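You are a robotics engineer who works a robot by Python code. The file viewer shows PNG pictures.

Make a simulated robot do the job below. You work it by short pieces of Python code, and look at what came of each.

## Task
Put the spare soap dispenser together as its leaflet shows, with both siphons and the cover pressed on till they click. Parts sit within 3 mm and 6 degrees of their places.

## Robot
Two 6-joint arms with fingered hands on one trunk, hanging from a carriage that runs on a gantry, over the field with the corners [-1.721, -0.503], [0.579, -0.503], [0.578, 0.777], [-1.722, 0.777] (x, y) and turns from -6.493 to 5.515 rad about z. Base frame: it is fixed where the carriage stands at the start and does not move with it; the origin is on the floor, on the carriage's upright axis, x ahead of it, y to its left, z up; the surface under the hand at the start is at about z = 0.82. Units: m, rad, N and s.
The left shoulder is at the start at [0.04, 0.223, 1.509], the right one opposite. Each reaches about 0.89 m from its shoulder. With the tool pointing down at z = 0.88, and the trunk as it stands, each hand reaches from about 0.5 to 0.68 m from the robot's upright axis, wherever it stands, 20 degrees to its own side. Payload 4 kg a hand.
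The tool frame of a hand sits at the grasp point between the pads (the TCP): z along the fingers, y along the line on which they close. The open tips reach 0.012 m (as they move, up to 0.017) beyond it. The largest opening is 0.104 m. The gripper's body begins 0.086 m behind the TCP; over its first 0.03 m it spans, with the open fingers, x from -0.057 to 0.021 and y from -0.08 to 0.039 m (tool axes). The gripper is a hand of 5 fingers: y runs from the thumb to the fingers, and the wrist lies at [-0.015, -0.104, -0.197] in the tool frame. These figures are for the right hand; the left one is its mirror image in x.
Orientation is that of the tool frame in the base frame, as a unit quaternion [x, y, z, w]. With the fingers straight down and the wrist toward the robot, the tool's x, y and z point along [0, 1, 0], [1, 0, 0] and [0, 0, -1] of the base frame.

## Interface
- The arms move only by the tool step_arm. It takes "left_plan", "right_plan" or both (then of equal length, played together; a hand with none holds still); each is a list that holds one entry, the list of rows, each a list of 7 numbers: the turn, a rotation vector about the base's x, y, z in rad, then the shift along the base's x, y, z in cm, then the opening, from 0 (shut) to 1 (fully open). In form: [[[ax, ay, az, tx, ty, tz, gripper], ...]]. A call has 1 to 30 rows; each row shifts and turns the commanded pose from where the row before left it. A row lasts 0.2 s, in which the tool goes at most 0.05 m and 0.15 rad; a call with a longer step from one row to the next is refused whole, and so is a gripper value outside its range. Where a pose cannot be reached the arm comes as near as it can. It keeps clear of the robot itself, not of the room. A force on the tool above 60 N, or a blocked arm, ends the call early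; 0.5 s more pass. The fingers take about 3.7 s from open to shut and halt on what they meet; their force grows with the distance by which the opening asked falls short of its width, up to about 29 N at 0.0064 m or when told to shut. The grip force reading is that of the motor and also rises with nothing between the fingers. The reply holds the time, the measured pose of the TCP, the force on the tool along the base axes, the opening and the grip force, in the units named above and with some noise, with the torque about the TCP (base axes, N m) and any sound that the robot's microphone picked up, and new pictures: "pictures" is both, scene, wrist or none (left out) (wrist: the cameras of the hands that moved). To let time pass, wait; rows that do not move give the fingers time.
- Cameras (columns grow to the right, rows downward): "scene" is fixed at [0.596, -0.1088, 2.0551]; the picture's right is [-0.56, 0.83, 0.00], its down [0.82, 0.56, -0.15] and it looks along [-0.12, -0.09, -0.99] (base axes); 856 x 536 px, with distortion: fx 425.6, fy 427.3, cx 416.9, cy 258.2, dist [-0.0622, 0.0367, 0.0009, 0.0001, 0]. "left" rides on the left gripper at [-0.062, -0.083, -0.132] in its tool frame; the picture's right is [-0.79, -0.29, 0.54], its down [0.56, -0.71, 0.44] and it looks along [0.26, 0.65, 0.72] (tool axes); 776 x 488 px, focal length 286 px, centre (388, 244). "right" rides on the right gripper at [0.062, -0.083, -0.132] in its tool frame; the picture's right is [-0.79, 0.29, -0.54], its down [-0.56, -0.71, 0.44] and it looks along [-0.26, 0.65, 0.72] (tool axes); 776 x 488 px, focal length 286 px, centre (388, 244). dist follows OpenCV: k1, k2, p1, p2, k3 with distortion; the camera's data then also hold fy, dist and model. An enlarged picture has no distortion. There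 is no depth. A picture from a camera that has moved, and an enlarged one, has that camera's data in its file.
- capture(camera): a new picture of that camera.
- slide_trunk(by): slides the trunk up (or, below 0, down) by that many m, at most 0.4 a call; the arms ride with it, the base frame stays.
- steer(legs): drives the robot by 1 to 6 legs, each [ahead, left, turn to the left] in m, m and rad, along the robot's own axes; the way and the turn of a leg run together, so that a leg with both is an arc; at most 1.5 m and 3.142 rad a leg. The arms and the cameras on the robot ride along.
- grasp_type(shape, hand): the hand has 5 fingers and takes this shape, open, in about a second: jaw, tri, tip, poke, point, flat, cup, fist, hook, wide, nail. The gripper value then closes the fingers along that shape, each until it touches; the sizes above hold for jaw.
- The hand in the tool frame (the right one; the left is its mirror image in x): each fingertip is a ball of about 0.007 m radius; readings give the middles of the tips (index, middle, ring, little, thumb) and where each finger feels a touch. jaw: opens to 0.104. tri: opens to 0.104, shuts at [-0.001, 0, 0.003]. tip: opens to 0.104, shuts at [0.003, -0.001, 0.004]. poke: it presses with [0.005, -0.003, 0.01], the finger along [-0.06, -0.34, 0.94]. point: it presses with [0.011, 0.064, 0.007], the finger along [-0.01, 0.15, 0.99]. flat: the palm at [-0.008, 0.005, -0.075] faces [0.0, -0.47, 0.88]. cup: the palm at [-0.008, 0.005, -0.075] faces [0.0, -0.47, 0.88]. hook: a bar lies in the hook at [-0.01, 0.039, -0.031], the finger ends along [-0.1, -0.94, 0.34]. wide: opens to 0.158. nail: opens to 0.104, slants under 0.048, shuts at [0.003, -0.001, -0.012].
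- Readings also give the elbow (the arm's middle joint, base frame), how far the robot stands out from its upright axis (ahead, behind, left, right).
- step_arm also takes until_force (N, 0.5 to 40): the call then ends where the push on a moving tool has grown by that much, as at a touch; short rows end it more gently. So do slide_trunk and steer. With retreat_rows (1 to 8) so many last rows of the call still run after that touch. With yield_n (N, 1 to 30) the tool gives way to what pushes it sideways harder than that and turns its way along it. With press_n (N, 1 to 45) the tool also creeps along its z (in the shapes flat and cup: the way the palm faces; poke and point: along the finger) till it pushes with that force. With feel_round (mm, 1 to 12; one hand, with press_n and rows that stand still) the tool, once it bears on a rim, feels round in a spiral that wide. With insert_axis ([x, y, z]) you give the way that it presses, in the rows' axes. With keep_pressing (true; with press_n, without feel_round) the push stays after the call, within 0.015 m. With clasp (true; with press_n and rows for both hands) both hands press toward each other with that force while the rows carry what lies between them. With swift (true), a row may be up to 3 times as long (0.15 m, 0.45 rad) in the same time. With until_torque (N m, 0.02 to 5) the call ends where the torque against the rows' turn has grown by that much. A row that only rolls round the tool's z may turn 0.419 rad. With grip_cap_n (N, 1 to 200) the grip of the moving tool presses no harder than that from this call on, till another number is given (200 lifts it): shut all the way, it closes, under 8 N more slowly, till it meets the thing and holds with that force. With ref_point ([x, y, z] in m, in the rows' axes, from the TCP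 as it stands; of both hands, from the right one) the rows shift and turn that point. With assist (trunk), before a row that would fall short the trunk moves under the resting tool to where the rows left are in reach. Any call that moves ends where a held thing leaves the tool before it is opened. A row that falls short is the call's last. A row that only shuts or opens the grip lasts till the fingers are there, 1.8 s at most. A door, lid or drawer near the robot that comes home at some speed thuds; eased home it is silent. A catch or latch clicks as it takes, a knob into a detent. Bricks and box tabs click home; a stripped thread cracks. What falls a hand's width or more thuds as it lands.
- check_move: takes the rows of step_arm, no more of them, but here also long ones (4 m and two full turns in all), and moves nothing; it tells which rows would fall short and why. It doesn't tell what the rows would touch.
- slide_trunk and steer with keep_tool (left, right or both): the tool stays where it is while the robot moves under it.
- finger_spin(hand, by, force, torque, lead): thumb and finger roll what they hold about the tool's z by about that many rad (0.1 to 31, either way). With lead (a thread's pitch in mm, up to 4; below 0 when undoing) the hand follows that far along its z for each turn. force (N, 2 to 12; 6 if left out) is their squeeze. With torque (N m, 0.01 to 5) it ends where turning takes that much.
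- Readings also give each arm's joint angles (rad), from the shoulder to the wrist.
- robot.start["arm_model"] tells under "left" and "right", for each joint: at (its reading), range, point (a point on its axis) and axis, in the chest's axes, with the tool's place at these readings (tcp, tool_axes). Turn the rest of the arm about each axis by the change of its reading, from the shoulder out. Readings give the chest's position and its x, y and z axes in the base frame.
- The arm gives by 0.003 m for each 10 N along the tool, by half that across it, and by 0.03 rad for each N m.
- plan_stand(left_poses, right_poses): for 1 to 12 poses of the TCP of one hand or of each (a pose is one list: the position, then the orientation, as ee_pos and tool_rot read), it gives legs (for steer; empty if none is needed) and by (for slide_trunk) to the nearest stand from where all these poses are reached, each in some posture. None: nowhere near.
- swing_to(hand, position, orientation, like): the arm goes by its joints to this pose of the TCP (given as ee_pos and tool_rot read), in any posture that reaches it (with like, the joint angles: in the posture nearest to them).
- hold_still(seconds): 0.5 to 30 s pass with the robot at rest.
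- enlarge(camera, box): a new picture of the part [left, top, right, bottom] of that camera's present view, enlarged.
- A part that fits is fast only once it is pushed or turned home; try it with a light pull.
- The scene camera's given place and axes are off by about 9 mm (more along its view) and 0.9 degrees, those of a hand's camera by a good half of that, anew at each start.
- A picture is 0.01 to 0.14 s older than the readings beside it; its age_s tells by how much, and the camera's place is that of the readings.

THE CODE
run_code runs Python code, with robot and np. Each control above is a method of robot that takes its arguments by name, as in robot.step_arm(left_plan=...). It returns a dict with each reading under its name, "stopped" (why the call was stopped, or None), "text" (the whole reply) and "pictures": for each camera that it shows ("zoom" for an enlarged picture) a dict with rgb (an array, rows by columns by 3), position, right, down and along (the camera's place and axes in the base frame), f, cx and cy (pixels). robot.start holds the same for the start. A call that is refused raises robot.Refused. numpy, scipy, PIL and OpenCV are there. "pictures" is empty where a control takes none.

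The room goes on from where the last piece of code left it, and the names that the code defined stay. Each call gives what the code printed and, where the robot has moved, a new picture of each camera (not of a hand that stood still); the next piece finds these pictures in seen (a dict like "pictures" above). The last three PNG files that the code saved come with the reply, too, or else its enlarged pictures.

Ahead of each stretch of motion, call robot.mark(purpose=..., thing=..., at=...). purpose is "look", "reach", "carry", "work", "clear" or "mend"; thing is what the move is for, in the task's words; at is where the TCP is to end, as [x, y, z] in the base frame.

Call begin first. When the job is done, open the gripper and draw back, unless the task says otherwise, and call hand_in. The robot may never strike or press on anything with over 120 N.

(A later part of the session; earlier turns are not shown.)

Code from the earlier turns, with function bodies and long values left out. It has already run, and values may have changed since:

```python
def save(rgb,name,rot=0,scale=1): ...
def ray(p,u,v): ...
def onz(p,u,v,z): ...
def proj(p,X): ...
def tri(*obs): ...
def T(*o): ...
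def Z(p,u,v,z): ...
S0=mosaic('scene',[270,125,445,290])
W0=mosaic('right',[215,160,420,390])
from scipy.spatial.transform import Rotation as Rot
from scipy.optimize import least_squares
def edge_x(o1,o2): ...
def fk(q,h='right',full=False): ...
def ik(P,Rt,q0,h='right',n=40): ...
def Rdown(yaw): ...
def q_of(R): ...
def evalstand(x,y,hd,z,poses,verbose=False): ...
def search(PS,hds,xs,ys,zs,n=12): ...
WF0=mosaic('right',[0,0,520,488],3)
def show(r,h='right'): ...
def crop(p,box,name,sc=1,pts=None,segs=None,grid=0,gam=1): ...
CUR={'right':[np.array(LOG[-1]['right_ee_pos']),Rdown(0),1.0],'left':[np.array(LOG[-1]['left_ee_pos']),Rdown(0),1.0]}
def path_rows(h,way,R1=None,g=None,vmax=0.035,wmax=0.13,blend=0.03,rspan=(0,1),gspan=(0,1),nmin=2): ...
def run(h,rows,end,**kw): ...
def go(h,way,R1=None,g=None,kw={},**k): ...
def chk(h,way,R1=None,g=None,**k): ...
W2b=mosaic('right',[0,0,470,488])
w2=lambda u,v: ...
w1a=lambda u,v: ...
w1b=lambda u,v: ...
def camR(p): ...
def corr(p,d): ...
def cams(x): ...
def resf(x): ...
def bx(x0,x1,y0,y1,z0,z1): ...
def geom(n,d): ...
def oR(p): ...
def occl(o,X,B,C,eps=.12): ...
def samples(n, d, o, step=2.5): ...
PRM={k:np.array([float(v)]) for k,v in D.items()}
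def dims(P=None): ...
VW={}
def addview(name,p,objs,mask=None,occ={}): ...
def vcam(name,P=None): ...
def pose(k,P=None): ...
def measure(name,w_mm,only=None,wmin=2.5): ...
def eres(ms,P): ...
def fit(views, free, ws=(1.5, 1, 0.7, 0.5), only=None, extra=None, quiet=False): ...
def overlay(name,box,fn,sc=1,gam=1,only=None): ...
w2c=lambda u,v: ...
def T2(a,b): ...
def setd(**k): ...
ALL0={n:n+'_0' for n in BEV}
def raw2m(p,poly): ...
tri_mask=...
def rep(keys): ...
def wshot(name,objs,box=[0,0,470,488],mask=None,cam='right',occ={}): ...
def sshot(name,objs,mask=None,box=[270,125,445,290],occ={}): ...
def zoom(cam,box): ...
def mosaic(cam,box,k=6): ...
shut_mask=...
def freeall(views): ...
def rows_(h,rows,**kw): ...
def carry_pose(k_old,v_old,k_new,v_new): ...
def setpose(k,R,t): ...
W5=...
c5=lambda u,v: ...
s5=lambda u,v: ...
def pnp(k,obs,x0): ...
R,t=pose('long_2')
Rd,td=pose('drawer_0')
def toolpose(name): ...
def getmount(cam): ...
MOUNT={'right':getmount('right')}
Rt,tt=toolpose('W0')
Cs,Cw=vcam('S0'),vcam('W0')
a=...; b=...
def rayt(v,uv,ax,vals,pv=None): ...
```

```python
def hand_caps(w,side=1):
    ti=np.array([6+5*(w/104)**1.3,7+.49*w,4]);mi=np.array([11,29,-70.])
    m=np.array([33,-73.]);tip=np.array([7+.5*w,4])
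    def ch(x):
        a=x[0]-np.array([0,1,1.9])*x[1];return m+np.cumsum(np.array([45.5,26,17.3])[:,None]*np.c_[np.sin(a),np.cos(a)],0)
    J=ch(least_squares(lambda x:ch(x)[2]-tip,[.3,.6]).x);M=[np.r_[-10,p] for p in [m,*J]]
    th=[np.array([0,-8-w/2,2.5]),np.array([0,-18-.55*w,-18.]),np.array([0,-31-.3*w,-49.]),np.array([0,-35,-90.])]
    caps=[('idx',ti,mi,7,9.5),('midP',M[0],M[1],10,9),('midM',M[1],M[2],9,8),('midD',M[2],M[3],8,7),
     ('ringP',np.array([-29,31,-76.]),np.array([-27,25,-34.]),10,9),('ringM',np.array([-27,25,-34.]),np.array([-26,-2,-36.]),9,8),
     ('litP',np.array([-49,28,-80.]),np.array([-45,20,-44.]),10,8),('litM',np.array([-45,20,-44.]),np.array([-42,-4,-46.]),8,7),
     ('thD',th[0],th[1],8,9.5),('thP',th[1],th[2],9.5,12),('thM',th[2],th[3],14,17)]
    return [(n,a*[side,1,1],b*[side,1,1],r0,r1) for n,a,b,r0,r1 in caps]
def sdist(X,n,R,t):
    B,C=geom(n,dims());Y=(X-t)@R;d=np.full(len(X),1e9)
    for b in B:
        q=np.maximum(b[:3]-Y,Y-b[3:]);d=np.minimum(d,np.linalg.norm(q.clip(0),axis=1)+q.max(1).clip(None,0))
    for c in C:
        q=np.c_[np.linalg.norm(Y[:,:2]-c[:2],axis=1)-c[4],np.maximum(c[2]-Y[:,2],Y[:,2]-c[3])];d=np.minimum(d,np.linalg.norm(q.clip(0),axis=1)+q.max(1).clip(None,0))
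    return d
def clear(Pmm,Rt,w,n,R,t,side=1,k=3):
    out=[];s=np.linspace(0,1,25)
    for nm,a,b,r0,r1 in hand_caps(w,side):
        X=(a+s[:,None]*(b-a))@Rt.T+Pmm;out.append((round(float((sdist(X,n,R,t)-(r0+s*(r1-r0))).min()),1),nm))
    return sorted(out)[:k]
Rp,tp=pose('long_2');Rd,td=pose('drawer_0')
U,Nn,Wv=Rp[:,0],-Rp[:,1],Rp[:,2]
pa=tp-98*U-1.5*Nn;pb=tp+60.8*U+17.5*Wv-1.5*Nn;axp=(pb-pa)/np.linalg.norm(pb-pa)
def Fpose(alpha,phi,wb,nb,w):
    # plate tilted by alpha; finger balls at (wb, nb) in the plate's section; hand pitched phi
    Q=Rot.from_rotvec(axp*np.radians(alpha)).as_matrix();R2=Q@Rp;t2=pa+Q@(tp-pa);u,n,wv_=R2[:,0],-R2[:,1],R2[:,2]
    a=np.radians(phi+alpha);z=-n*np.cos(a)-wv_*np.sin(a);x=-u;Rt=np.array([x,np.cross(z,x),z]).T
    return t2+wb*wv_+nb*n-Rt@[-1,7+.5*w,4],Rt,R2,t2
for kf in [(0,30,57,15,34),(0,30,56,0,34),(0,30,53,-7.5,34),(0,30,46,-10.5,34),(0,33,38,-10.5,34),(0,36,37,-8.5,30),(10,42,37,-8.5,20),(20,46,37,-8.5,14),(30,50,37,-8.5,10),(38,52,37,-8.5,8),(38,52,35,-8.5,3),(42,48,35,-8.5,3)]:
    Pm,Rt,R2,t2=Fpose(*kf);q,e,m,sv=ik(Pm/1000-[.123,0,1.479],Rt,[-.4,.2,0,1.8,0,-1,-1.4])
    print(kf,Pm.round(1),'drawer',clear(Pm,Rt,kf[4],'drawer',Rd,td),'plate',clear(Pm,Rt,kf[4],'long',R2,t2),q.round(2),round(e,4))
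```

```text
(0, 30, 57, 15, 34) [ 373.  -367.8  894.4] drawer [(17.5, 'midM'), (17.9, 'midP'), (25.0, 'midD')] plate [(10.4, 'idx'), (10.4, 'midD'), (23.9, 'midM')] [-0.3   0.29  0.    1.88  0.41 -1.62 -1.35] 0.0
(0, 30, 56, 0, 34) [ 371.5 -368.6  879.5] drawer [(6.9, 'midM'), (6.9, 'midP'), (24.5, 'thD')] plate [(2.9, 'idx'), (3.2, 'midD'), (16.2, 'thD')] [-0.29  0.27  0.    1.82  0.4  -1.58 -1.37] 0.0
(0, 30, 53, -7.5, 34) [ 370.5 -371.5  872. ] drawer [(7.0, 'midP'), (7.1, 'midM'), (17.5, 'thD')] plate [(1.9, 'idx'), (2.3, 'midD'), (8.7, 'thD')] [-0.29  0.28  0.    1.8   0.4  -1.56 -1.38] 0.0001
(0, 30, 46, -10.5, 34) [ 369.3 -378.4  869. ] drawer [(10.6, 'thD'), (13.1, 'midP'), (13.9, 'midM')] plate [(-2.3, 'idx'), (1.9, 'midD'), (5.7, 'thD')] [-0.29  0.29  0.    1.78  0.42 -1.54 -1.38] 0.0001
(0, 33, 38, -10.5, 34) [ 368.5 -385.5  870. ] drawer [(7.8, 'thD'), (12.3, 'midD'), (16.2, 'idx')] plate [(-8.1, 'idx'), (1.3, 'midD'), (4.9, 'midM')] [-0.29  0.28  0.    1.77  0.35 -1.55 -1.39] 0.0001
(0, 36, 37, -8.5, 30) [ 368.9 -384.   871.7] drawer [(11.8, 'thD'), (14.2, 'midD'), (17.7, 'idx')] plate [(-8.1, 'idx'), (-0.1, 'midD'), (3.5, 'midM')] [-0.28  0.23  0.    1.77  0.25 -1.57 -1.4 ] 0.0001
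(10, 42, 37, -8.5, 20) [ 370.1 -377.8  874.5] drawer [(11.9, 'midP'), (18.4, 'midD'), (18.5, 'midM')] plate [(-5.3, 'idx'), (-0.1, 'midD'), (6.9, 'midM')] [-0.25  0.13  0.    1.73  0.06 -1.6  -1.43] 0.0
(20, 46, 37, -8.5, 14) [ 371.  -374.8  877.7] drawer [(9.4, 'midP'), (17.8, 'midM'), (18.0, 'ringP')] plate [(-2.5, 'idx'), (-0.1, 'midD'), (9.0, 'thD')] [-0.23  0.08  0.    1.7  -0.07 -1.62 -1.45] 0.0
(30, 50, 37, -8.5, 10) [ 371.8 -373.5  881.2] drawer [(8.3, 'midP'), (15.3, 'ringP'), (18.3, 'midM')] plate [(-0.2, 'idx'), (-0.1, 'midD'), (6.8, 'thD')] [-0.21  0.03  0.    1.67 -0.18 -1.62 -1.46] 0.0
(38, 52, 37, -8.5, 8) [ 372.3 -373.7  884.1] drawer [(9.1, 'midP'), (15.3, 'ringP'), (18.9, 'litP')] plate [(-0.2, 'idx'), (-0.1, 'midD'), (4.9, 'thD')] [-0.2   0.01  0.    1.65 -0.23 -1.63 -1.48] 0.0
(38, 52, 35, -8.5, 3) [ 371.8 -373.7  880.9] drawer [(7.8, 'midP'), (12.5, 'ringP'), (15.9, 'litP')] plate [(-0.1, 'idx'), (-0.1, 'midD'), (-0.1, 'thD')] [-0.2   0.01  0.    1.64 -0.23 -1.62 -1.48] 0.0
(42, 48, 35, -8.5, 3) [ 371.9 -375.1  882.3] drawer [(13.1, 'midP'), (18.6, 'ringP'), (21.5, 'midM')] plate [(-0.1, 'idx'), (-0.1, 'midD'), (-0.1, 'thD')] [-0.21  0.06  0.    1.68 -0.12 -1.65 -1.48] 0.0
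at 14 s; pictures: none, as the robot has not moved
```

```python
KF=[(0,35,57,15,28),(0,35,55.5,0,28),(0,35,52.5,-7.5,28),(0,40,46.5,-10,28),(0,44,42,-8.5,24),(10,48,40.3,-8.5,20),(20,51,38.6,-8.5,16),(28,53,37,-8.5,12.5)]
for kf in KF:
    Pm,Rt,R2,t2=Fpose(*kf)
    print(kf,Pm.round(1),'drawer',clear(Pm,Rt,kf[4],'drawer',Rd,td,k=2),'plate',clear(Pm,Rt,kf[4],'long',R2,t2))
def pose_rows(h,poses):
    P,R,g=CUR[h];rows=[]
    for P1,R1,g1 in poses:
        rows.append([*map(float,Rot.from_matrix(R1@R.T).as_rotvec()),*map(float,(np.array(P1)-P)*100),float(g1)]);P,R,g=np.array(P1),R1,g1
    return rows,[P,R,g]
Rt5,tt5=toolpose('W5');print(tt5,Rot.from_matrix(Rt5@Rdown(-90).T).as_rotvec())
CUR['right']=[tt5.copy(),Rt5.copy(),0.01]
Pm,Rt,_,_=Fpose(*KF[0]);P0=CUR['right'][0];P1=Pm/1000
ex=Rot.from_matrix(Rdown(83).T@Rt).as_rotvec()
n=27;v=np.minimum(1,np.minimum(np.arange(n)+1,n-np.arange(n))/2.5);us=np.cumsum(v)/v.sum()
sm=lambda x:(lambda y:y*y*(3-2*y))(np.clip(x,0,1))
ps=[(P0+(P1-P0)*sm((u-.55)/.45),Rdown(-90+173*u)@Rot.from_rotvec(ex*sm((u-.45)/.55)).as_matrix(),.01+(28/104-.01)*min(1,u*3)) for u in us]
rows,end=pose_rows('right',ps);print(max(np.linalg.norm(r[:3]) for r in rows))
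print(min(clear(p*1000,R,g*104,'drawer',Rd,td)[0] for p,R,g in ps),min(clear(p*1000,R,g*104,'long',Rp,tp)[0] for p,R,g in ps))
c=robot.check_move(right_plan=[rows])['text'];print(c)
if c.startswith('every row'):
    robot.mark(purpose='mend',thing='long dividing wall',at=[0.372,-0.374,0.882])
    r=run('right',rows,end);print(r['right_fingertips'])
    W6=wshot('W6',dict(drawer='drawer_0',long='long_2'),[0,60,560,488],[tri_mask])
    fit(['W6'],{'v_W6':(0,[5,5,5,5,5,5])},ws=(4,2.5,1.5,1,.6));rep(['v_W6'])
    overlay('W6',[0,0,3400,2600],'a.png',.4)
```

```text
(0, 35, 57, 15, 28) [ 373.4 -363.9  894.3] drawer [(13.1, 'midM'), (13.2, 'midP')] plate [(10.4, 'idx'), (10.4, 'midD'), (23.1, 'midM')]
(0, 35, 55.5, 0, 28) [ 371.9 -365.2  879.3] drawer [(3.6, 'midM'), (3.6, 'midP')] plate [(2.4, 'idx'), (2.7, 'midD'), (16.3, 'thD')]
(0, 35, 52.5, -7.5, 28) [ 370.9 -368.1  871.8] drawer [(3.8, 'midP'), (5.6, 'midM')] plate [(1.6, 'idx'), (1.9, 'midD'), (8.8, 'thD')]
(0, 40, 46.5, -10, 28) [ 370.2 -372.7  870.6] drawer [(5.1, 'midP'), (10.5, 'midM')] plate [(-0.9, 'idx'), (1.4, 'midD'), (9.2, 'thD')]
(0, 44, 42, -8.5, 24) [ 370.1 -374.6  871.6] drawer [(5.6, 'midP'), (14.2, 'midM')] plate [(-4.2, 'idx'), (-0.1, 'midD'), (8.8, 'midM')]
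(10, 48, 40.3, -8.5, 20) [ 370.9 -373.1  876. ] drawer [(4.6, 'midP'), (14.0, 'ringP')] plate [(-3.0, 'idx'), (-0.1, 'midD'), (9.7, 'midM')]
(20, 51, 38.6, -8.5, 16) [ 371.5 -372.8  879.5] drawer [(4.9, 'midP'), (13.0, 'ringP')] plate [(-1.5, 'idx'), (-0.1, 'midD'), (11.0, 'midM')]
(28, 53, 37, -8.5, 12.5) [ 371.8 -373.4  881.5] drawer [(5.6, 'midP'), (12.3, 'ringP')] plate [(-0.2, 'idx'), (-0.1, 'midD'), (9.3, 'thD')]
[ 0.3757 -0.3668  0.9231] [ 0.0008 -0.0021  0.0036]
0.13794783361802712
(13.1, 'midM') (10.3, 'midD')
every row is in reach
right fingertips at the last pose, as now bent (base frame): [[0.368, -0.36, 0.889], [0.384, -0.364, 0.89], [0.41, -0.333, 0.949], [0.427, -0.334, 0.953], [0.374, -0.369, 0.896]]
t 19.5 stopped: None | ee_pos=[0.374, -0.3641, 0.8938] tool_rot=[0.048, 0.952, -0.295, -0.062] force=[0.1, 0.0, 0.3] torque=[-0.04, 0.01, -0.02] grip_width=0.0283 finger_force=0.1
    right joints allow a turn about the tool's z of [4.189, -0.698]
   >> ["right joints allow a turn about the tool's z of: [4.189, -0.698]"]
[[0.0079, 0.0211, 0.0041], [-0.0094, 0.0216, 0.0041], [-0.0265, -0.0073, -0.0555], [-0.0426, -0.0099, -0.0623], [-0.0002, -0.022, 0.0033]]
W6/drawer n=332 0.11mm; W6/long n=82 0.07mm
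v_W6 [-0.6   4.15 -3.92 -0.61 -0.79  0.11] +- [1.2  0.91 0.36 0.17 0.24 0.09]
at 20 s; pictures: scene, right, a.png
```

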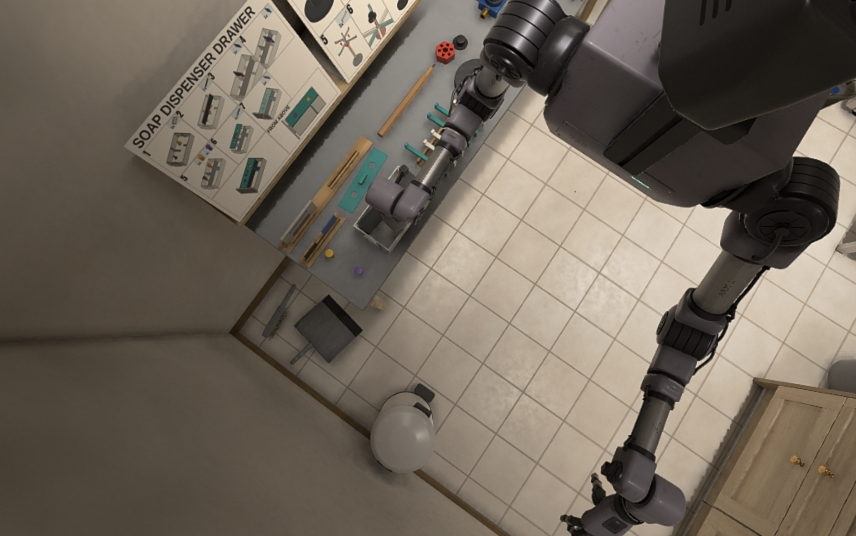

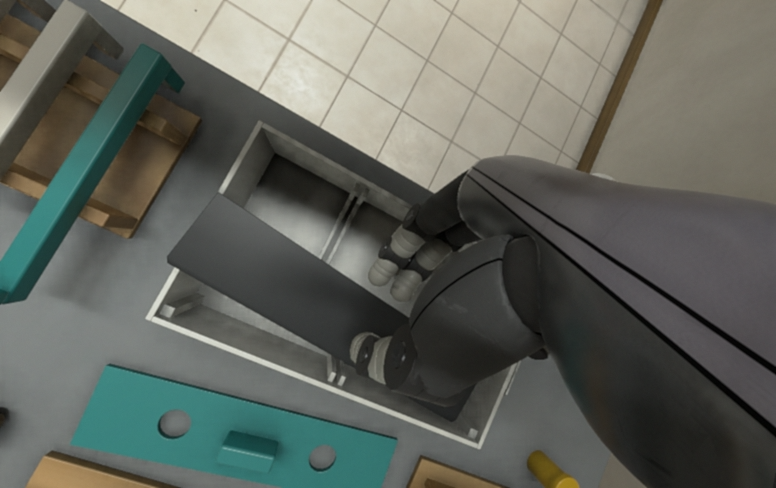

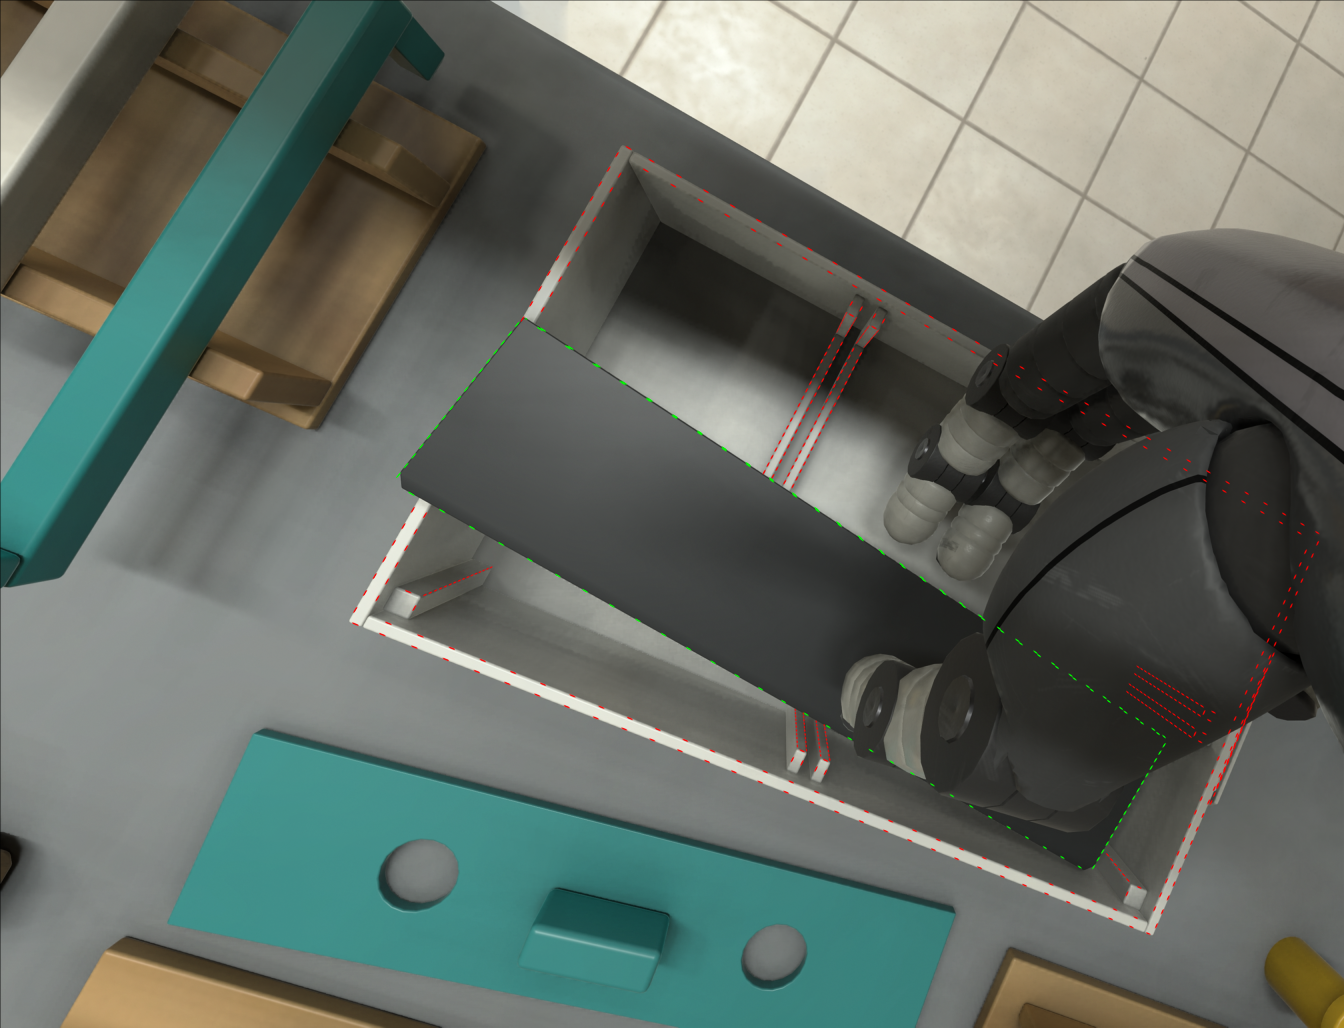

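```python
VW['W6']['objs']['cover']='cover_0'
for n in('long','dark','blue','front'): PRM[n+'_0'][2]=5.8
setd(dH=40,bH=56,fH=71.8)
vs=['S0','W0','W1','W2','W3','W5','S5','W6']
F=freeall(vs);F['long_2']=[3,3,3,50,50,50];F['long_0']=[5,5,2,60,0,30]
fit(vs,F,ws=(.8,.6,.5),quiet=True)
print({k:round(v,1) for k,v in dims().items()})
rep(['zt','c_scene','c_right']+['v_'+v for v in vs if v[0]=='W']+list(ALL0.values())+['long_2'])
MOUNT['right']=getmount('right')
Rt6,tt6=toolpose('W6');print(tt6,CUR['right'][0],Rot.from_matrix(Rt6@CUR['right'][1].T).as_rotvec())
save(np.zeros((8,8,3)),'a.png')
```

```text
{'L': 220.1, 'W': 125.0, 'H': 49.9, 't': 3.0, 'fl': 3.0, 'ly': -4.1, 'lg': 3.9, 'rt': 2.9, 'rd': 6.0, 'lh': 44.7, 'dx': -0.0, 'dg': 3.9, 'dh': 44.9, 'de': -11.0, 'bx': -40.0, 'bg': 3.8, 'bh': 45.0, 'be': 3.2, 'rh': 11.9, 'px': 53.0, 'py': -32.6, 'yx': -53.0, 'yy': -32.5, 'ph': 35.0, 'pr': 3.0, 'yr': 5.0, 'pcr': 10.4, 'ycr': 12.3, 'ch': 5.5, 'nk': 4.0, 'nw': 20.0, 'hd': 3.0, 'hw': 26.1, 'ty': 0.1, 'th': 42.8, 'nh': 46.0, 'cp': 6.0, 'cph': 44.9, 'lL': 213.1, 'lH': 45.9, 'lT': 3.2, 'dL': 52.9, 'dH': 40.0, 'dT': 3.1, 'bL': 61.0, 'bH': 56.1, 'bT': 3.1, 'fL': 139.6, 'fH': 71.9, 'fT': 7.3, 'cL': 212.3, 'cW': 52.6, 'cT': 3.8, 'hL': 34.9, 'hW': 11.8, 'hH': 20.4, 'cx': 53.0, 'cr': 10.1, 'cy': 0.1, 'psR': 11.8, 'psr': 8.3, 'psH': 33.8, 'psc': 4.7, 'ysR': 11.9, 'ysr': 10.5, 'ysH': 33.3, 'ysc': 4.5}
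zt [821.] +- [1.12]
c_scene [  3.32  -8.32 -14.61  -4.33   7.62  -2.37] +- [0.55 0.64 1.46 0.97 0.71 1.15]
c_right [ 1.74  2.17 -2.7   3.98 -2.42  8.07] +- [0.85 0.7  1.2  0.53 0.46 0.96]
v_W0 [ 0.12 -1.52  0.35 -0.85  0.15  1.08] +- [0.51 0.53 0.47 0.31 0.33 0.26]
v_W1 [-0.39 -0.82  0.61 -0.03  0.31  0.18] +- [0.51 0.55 0.48 0.28 0.32 0.25]
v_W2 [ 0.36  0.99  0.78 -0.2  -1.03 -0.45] +- [0.52 0.5  0.45 0.27 0.28 0.23]
v_W3 [-0.85  0.7   0.22  1.14 -0.01 -0.68] +- [0.78 0.64 0.57 0.32 0.3  0.25]
v_W5 [-0.19 -0.25  0.07  0.05  0.51  0.03] +- [0.51 0.51 0.45 0.28 0.29 0.23]
v_W6 [ 1.    0.93 -2.08 -0.05  0.02 -0.04] +- [0.69 0.71 0.53 0.4  0.42 0.28]
drawer_0 [ 376.55 -361.27    0.      0.      0.      1.8 ] +- [0.24 0.32 0.   0.   0.   1.47]
long_0 [ 359.09 -563.24    5.89   -1.62    0.      1.62] +- [0.35 0.35 0.14 3.6  0.   1.58]
dark_0 [ 614.17 -485.37    5.8    -1.96    0.     -1.07] +- [0.29 0.55 0.   3.29 0.   2.29]
blue_0 [ 524.08 -485.38    5.8     1.19    0.     -1.62] +- [0.28 0.44 0.   2.12 0.   2.02]
front_0 [ 569.24 -559.45    5.8    -1.26    0.      1.84] +- [0.35 0.5  0.   2.18 0.   1.85]
cover_0 [ 351.05 -495.98    0.      0.      0.     95.43] +- [0.29 0.32 0.   0.   0.   1.51]
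ps_0 [ 580.98 -338.3     0.      0.      0.      0.  ] +- [0.26 0.49 0.   0.   0.   0.  ]
ys_0 [ 589.47 -436.86    0.      0.      0.      0.  ] +- [0.26 0.5  0.   0.   0.   0.  ]
long_2 [  366.62  -406.11    42.32 -1566.53   139.75   -44.65] +- [0.24 0.32 0.15 4.55 2.11 1.92]
[ 0.3752 -0.3647  0.8944] [ 0.3734 -0.3639  0.8943] [ 0.0068 -0.0014  0.0017]
at 20 s; pictures: a.png
```

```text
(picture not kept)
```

```python
Rp,tp=pose('long_2');Rd,td=pose('drawer_0')
U,Nn,Wv=Rp[:,0],-Rp[:,1],Rp[:,2]
pa=tp-98*U-1.5*Nn;pb=tp+60.8*U+17.5*Wv-1.5*Nn;axp=(pb-pa)/np.linalg.norm(pb-pa)
CUR['right'][0]=tt6.copy();CUR['right'][1]=Rt6.copy()
def kfposes(kfs,sub):
    out=[]
    for a,b,m in zip(kfs[:-1],kfs[1:],sub):
        for t in np.arange(1,m+1)/m:
            k=np.array(a)*(1-t)+np.array(b)*t;Pm,Rt,_,_=Fpose(*k);out.append((Pm/1000,Rt,b[4]/104))
    return out
KF[3]=(0,40,46.5,-10.5,28);KF[4]=(0,44,42.5,-10,24)
rows,end=pose_rows('right',kfposes(KF[:5],[3,2,2,2]))
r=run('right',rows,end,until_force=2.5);print(r['right_fingertips'])
PRM['long_3']=PRM['long_2'].copy()
W7=wshot('W7',dict(drawer='drawer_0',long='long_3',cover='cover_0'),[0,60,560,488],[tri_mask])
fit(['W7'],{'v_W7':(0,[3,3,3,2,2,2])},ws=(2.5,1.5,1,.6),only=['drawer','cover'])
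fit(['W7'],{'long_3':[5,5,5,200,50,50]},ws=(4,2.5,1.5,1,.6),only=['long']);rep(['v_W7','long_3'])
overlay('W7',[0,0,3400,2600],'a.png',.33)
```

```text
t 21.7 stopped: None | ee_pos=[0.3691, -0.3749, 0.8687] tool_rot=[0.049, 0.925, -0.371, -0.069] force=[-0.6, 0.3, 0.6] torque=[-0.04, -0.01, 0.03] grip_width=0.0246 finger_force=0.1
    right joints allow a turn about the tool's z of [3.84, -1.92]
   >> ["right joints allow a turn about the tool's z of: [3.84, -1.92]"]
[[0.0068, 0.0185, 0.0043], [-0.0098, 0.0187, 0.0049], [-0.0265, -0.0073, -0.0555], [-0.0426, -0.0099, -0.0623], [-0.0001, -0.0202, 0.003]]
W7/drawer n=272 0.10mm; W7/cover n=245 0.07mm
W7/long n=76 0.02mm
v_W7 [ 2.58  4.3  -0.28 -0.38  2.09  0.13] +- [0.41 0.28 0.16 0.07 0.09 0.05]
long_3 [  366.53  -406.14    42.21 -1573.11   137.63   -44.9 ] +- [0.15 0.06 0.14 5.57 4.18 2.06]
at 22 s; pictures: scene, right, a.png
```

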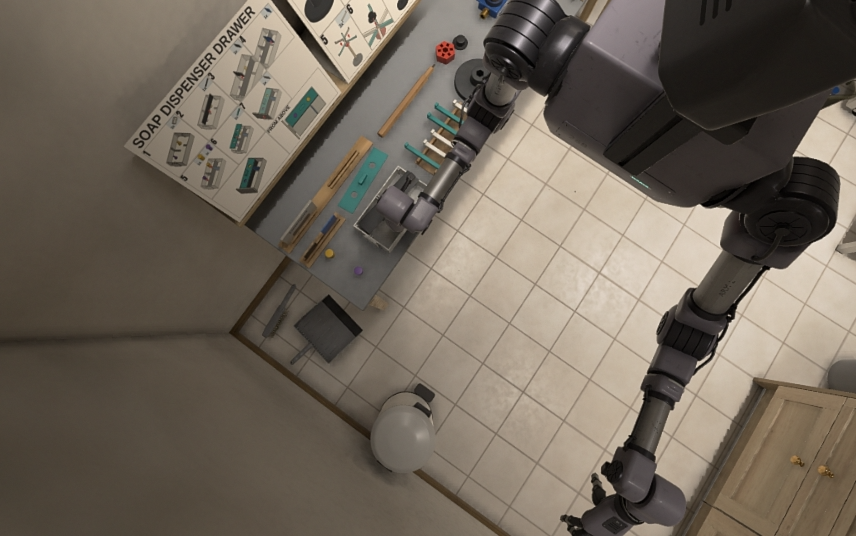

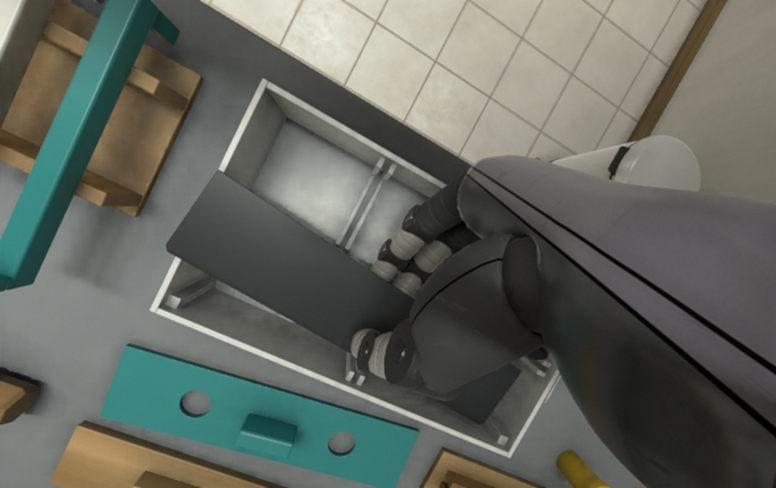

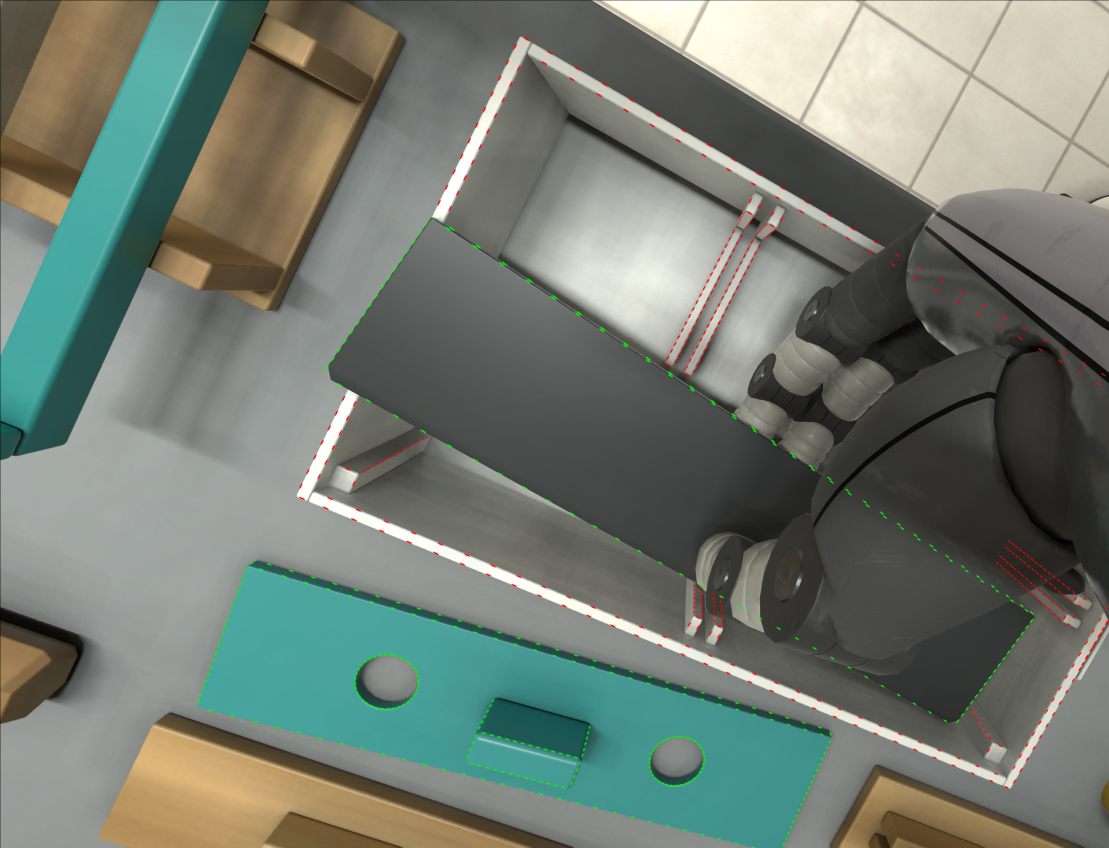

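```python
Rt7,tt7=toolpose('W7');print(tt7,CUR['right'][0],Rot.from_matrix(Rt7@CUR['right'][1].T).as_rotvec())
def tips_in(k,v,tips):
    Rt,tt=toolpose(v);R,t=pose(k);print('tips in',k,(((np.array(tips)@Rt.T+tt)*1000-t)@R)[[0,1,4]].round(1).tolist())
tips_in('long_3','W7',r['right_fingertips'])
CUR['right'][0]=tt7.copy();CUR['right'][1]=Rt7.copy()
K2=[KF[4],(2,46,40.5,-8.5,24),(10,48,39,-8.5,20),(20,51,37.2,-8.5,16),(27,53,35.5,-8.5,12.6)]
rows,end=pose_rows('right',kfposes(K2,[2,2,2,2]))
r=run('right',rows,end,until_force=2.5);print(r['right_fingertips'])
_,_,R2,t2=Fpose(*K2[-1]);setpose('long_4',R2,t2);rep(['long_4'])
W8=wshot('W8',dict(drawer='drawer_0',long='long_4',cover='cover_0'),[60,40,560,488],[tri_mask,shut_mask])
fit(['W8'],{'v_W8':(0,[3,3,3,2,2,2])},ws=(2.5,1.5,1,.6),only=['drawer','cover'])
overlay('W8',[0,0,3400,2700],'a.png',.4)
```

```text
[ 0.3701 -0.3747  0.8698] [ 0.3704 -0.3747  0.8694] [ 0.0041 -0.0013 -0.0054]
tips in long_3 [[-8.0, 9.0, 42.2], [8.6, 9.6, 41.8], [-1.2, -18.5, 14.9]]
t 23.8 stopped: None | ee_pos=[0.3715, -0.3752, 0.8794] tool_rot=[0.021, 0.891, -0.446, -0.088] force=[-0.7, 0.3, 0.2] torque=[-0.01, -0.02, 0.0] grip_width=0.014 finger_force=0.2
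    right joints allow a turn about the tool's z of [3.665, -2.094]
   >> ["right joints allow a turn about the tool's z of: [3.665, -2.094]"]
[[0.0062, 0.0116, 0.0033], [-0.0106, 0.0118, 0.0037], [-0.0265, -0.0073, -0.0555], [-0.0424, -0.0105, -0.063], [0.0014, -0.0094, 0.001]]
long_4 [  366.19  -405.58    37.3  -1094.44   171.23   -36.49] +- [0.]
W8/drawer n=227 0.15mm; W8/cover n=160 0.24mm
at 24 s; pictures: scene, right, a.png
```

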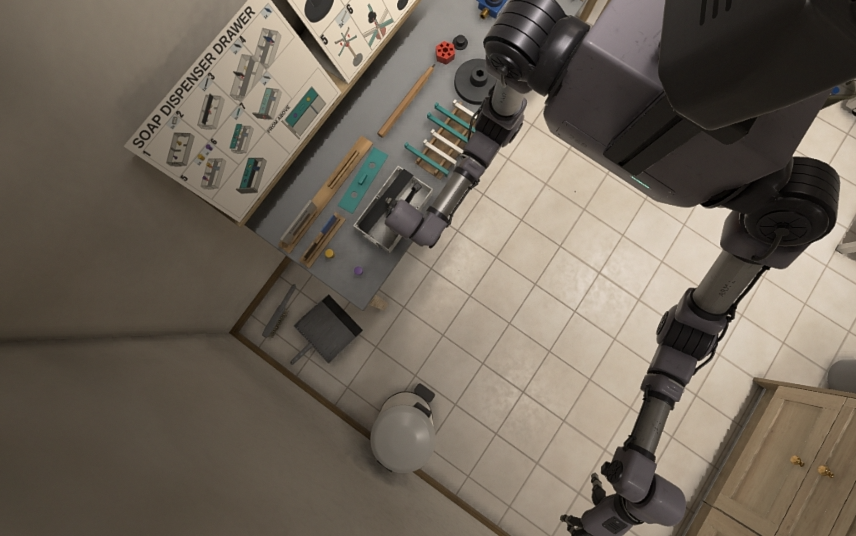

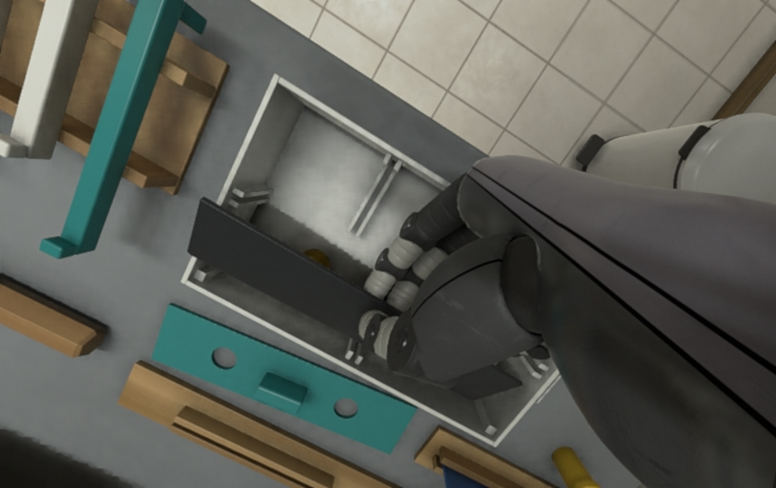

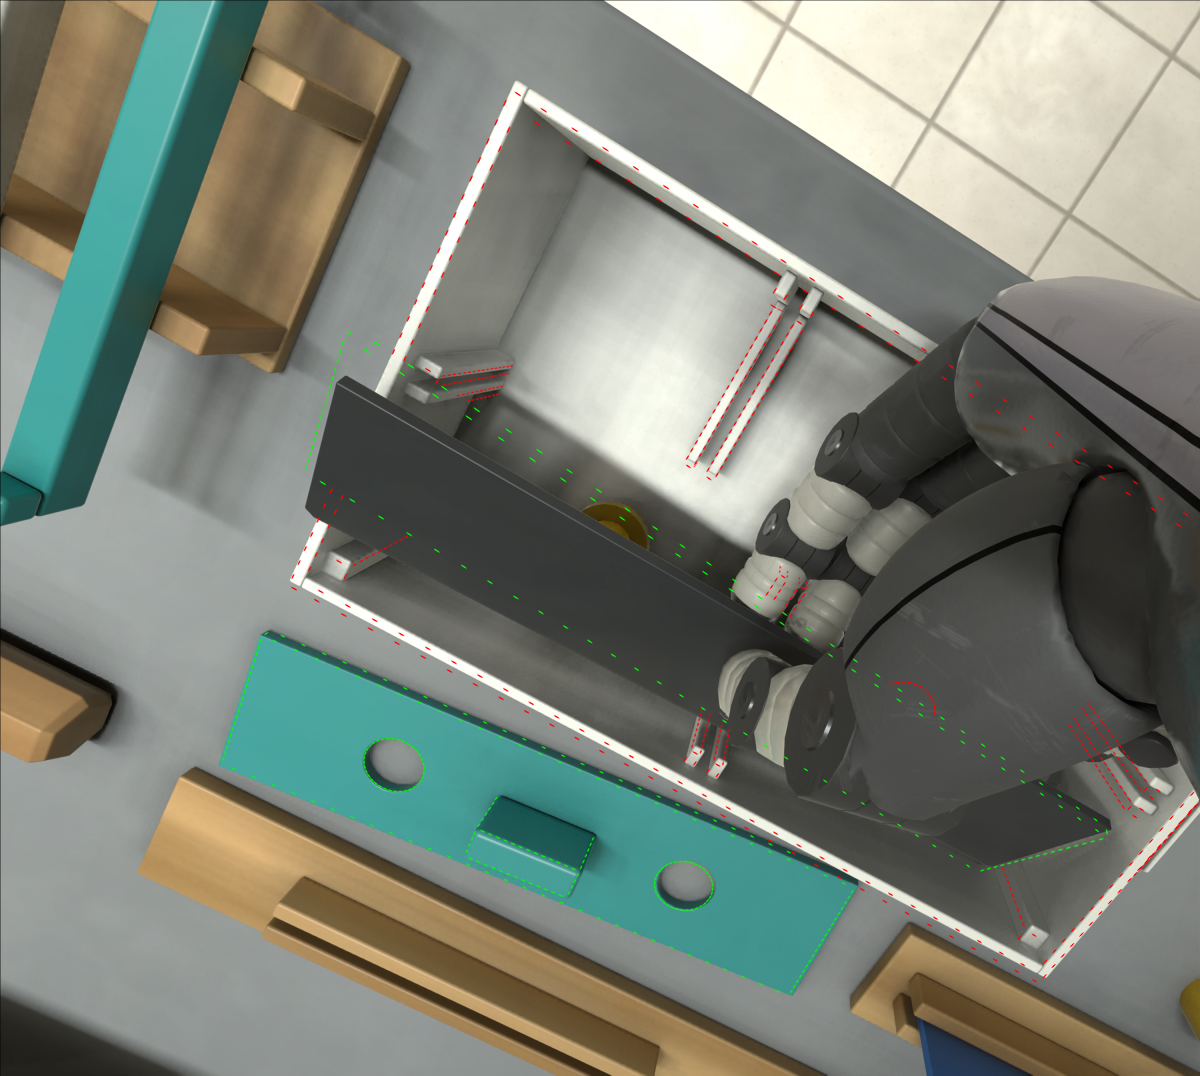

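```python
def pnpcam(v,obs):
    def f(x):
        P=dict(PRM);P['v_'+v]=x
        return np.r_[np.concatenate([proj(vcam(v,P),(pose(k)[0]@np.array(X)+pose(k)[1])/1000)-uv for k,X,uv in obs])/2,x/[5,5,5,3,3,3]]
    s_=least_squares(f,np.zeros(6));PRM['v_'+v]=s_.x;print(v,s_.x,np.abs(s_.fun).max())
k4=lambda u,v:(u/.4,v/.4)
pnpcam('W8',[('drawer_0',[-110,62.5,50],k4(519,81)),('drawer_0',[-110,-62.5,50],k4(290,580)),('drawer_0',[110,-62.5,50],k4(1046,976)),('cover_0',[-106.2,-26.3,3.8],k4(221,762)),('cover_0',[106.2,-26.3,3.8],k4(793,994))])
fit(['W8'],{'v_W8':(0,[5,5,5,3,3,3])},ws=(1,.6),only=['drawer','cover']);rep(['v_W8'])
S8=sshot('S8',dict(drawer='drawer_0',long='long_4'))
overlay('S8',[490,230,1020,800],'b.png',1.8)
```

```text
W8 [-2.1984  0.0422 -0.7934 -1.9416  1.6473 -1.1881] 2.4579403687648664
W8/drawer n=308 0.09mm; W8/cover n=238 0.07mm
v_W8 [-0.11  1.16  0.66 -1.92  1.94 -0.45] +- [0.4  0.27 0.15 0.07 0.09 0.04]
at 24 s; pictures: b.png
```

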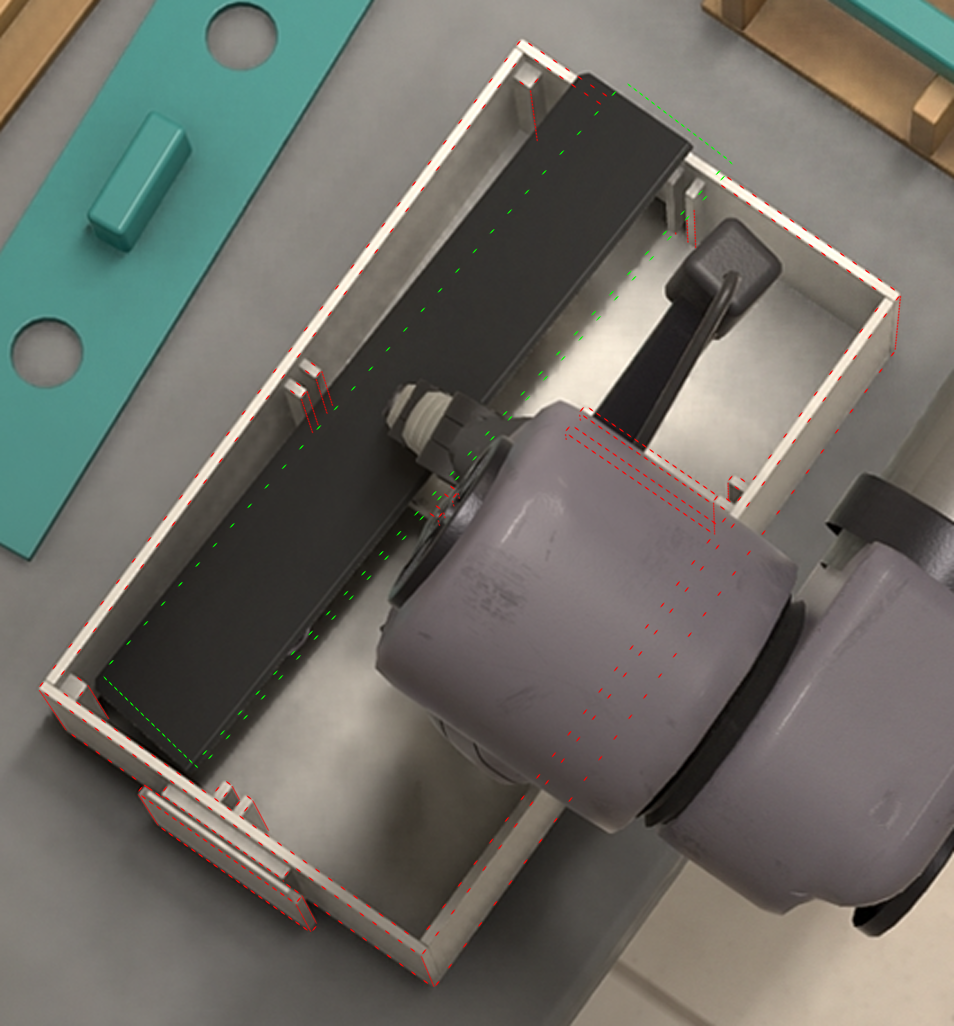

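```python
s8=lambda u,v:(490+u/1.8,230+v/1.8)
pnp('long_4',[('W8',[-106.6,-1.5,46],k4(336,381)),('W8',[-106.6,-1.5,0],k4(303,516)),('W8',[106.6,-1.5,46],k4(1111,828)),('S8',[-106.6,-1.5,46],s8(690,146)),('S8',[-106.6,-1.5,0],s8(581,67)),('S8',[106.6,-1.5,46],s8(187,768)),('S8',[106.6,-1.5,0],s8(91,686))],PRM['long_4'])
VW['S8']['mask']=[[s8(u,v) for u,v in [(380,410),(420,370),(560,395),(600,400),(670,270),(735,210),(790,265),(660,450),(800,560),(954,380),(954,900),(610,840),(370,670),(410,500)]]]
fit(['W8','S8'],{'long_4':[3,3,3,50,50,50]},ws=(1.5,1,.6),only=['long']);rep(['long_4'])
tips_in('long_4','W8',r['right_fingertips'])
def intool(k,v):
    Rt,tt=toolpose(v);R,t=pose(k);Rr=Rt.T@R;tr=Rt.T@(t-tt*1000)
    print(k,'in tool: origin',tr.round(1),'x axis',Rr[:,0].round(3),'z axis',Rr[:,2].round(3));return Rr,tr
intool('long_4','W8')
Rt8,tt8=toolpose('W8');print(tt8,CUR['right'][0],Rot.from_matrix(Rt8@CUR['right'][1].T).as_rotvec())
print(clear(tt8*1000,Rt8,9,'drawer',Rd,td))
R,t=pose('long_4')
for X in [[106.6,0,46],[106.6,0,0],[0,0,46],[10,0,0],[-106.6,0,46],[-106.6,0,0]]: print(X,Rd.T@(R@X+t-td))
```

```text
long_4 [  369.3221  -412.8647    34.7755 -1102.2256   179.3758    18.1505] 2.975382648859693
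W8/long n=73 0.08mm; S8/long n=113 0.10mm
long_4 [  369.71  -411.85    35.07 -1072.03   188.88    16.59] +- [0.06 0.08 0.11 2.09 1.86 0.64]
tips in long_4 [[-10.1, 9.0, 41.9], [6.7, 8.7, 41.1], [-6.0, -12.3, 40.9]]
long_4 in tool: origin [-5.3 -3.2 43.1] x axis [-0.999  0.037 -0.021] z axis [ 0.027  0.151 -0.988]
[ 0.3719 -0.3752  0.8796] [ 0.3719 -0.3753  0.8797] [-0.0071 -0.0002  0.0071]
[(5.6, 'midP'), (11.1, 'ringP'), (14.7, 'litP')]
[106.6, 0, 46] [104.554  -18.5482  40.0139]
[106.6, 0, 0] [ 98.0769 -58.784   18.6802]
[0, 0, 46] [ -0.4579 -10.3326  56.4015]
[10, 0, 0] [  2.916  -51.3391  33.5304]
[-106.6, 0, 46] [-105.4699   -2.117    72.789 ]
[-106.6, 0, 0] [-111.947   -42.3527   51.4553]
at 24 s; pictures: none, as the robot has not moved
```

```python
R,t=pose('long_4');u,n_,w_=R[:,0],-R[:,1],R[:,2]
ball=tt8*1000+Rt8@[-1,11.7,3.5]
Rn=Rot.from_rotvec(u*np.radians(3)).as_matrix()@Rt8
Pn=ball-11*w_+2*n_-Rn@[-1,11.7,3.5]
print(np.degrees(np.arccos(-Rn[2,2])),Pn,clear(Pn,Rn,9,'drawer',Rd,td))
CUR['right'][0]=tt8.copy();CUR['right'][1]=Rt8.copy()
r=go('right',[Pn/1000],Rn,vmax=.004,kw=dict(until_force=2.5));print(r['right_fingertips'])
PRM['long_5']=PRM['long_4'].copy()
W9=wshot('W9',dict(drawer='drawer_0',long='long_5',cover='cover_0'),[130,40,560,460],[tri_mask,shut_mask])
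S9=sshot('S9',dict(drawer='drawer_0',long='long_5'),VW['S8']['mask'])
def camfit(v,only=None):
    fit([v],{'v_'+v:(0,[2,2,2,1.5,1.5,1.5])},ws=(4,3),only=[n for n in (only or VW[v]['objs']) if n!='drawer'] or ['drawer'],quiet=True)
    fit([v],{'v_'+v:(0,[4,4,4,3,3,3])},ws=(1.8,1.2,.8,.6),only=only);rep(['v_'+v])
camfit('W9',['drawer','cover'])
fit(['W9','S9'],{'long_5':[5,5,5,200,50,50]},ws=(7,5,3,1.5,1,.6),only=['long']);rep(['long_5'])
tips_in('long_5','W9',r['right_fingertips']);intool('long_5','W9')
a=overlay('W9',[0,0,2580,2520],None,.3);b=overlay('S9',[490,230,1020,800],None,756/570);save(np.hstack([a[:750],b[:750]]),'a.png')
```

```text
51.06599770684517 [ 370.4439 -386.3845  875.9957] [(13.6, 'midP'), (17.0, 'ringP'), (17.2, 'midD')]
t 25.2 stopped: None | ee_pos=[0.3709, -0.3866, 0.8758] tool_rot=[0.023, 0.901, -0.424, -0.089] force=[-0.3, -0.2, 0.7] torque=[0.01, -0.01, -0.03] grip_width=0.0122 finger_force=0.1
    right joints allow a turn about the tool's z of [3.84, -2.094]
   >> ["right joints allow a turn about the tool's z of: [3.84, -2.094]"]
[[0.0073, 0.0145, 0.0035], [-0.0101, 0.0139, 0.0037], [-0.0263, -0.0068, -0.0543], [-0.042, -0.0102, -0.0619], [-0.0002, -0.0137, 0.0034]]
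W9/drawer n=307 0.08mm; W9/cover n=232 0.07mm
v_W9 [-1.25  1.39  0.24  0.16  0.85 -0.72] +- [0.41 0.29 0.17 0.07 0.09 0.04]
W9/long n=72 0.06mm; S9/long n=101 0.08mm
long_5 [  369.9   -412.77    34.97 -1077.21   188.78    24.82] +- [0.06 0.07 0.11 2.27 1.97 0.71]
tips in long_5 [[-11.4, 9.6, 32.1], [5.9, 8.4, 31.2], [-5.1, -18.3, 26.2]]
long_5 in tool: origin [-5.6 -1.  32.6] x axis [-0.999  0.042 -0.029] z axis [ 0.037  0.205 -0.978]
at 25 s; pictures: scene, right, a.png
```

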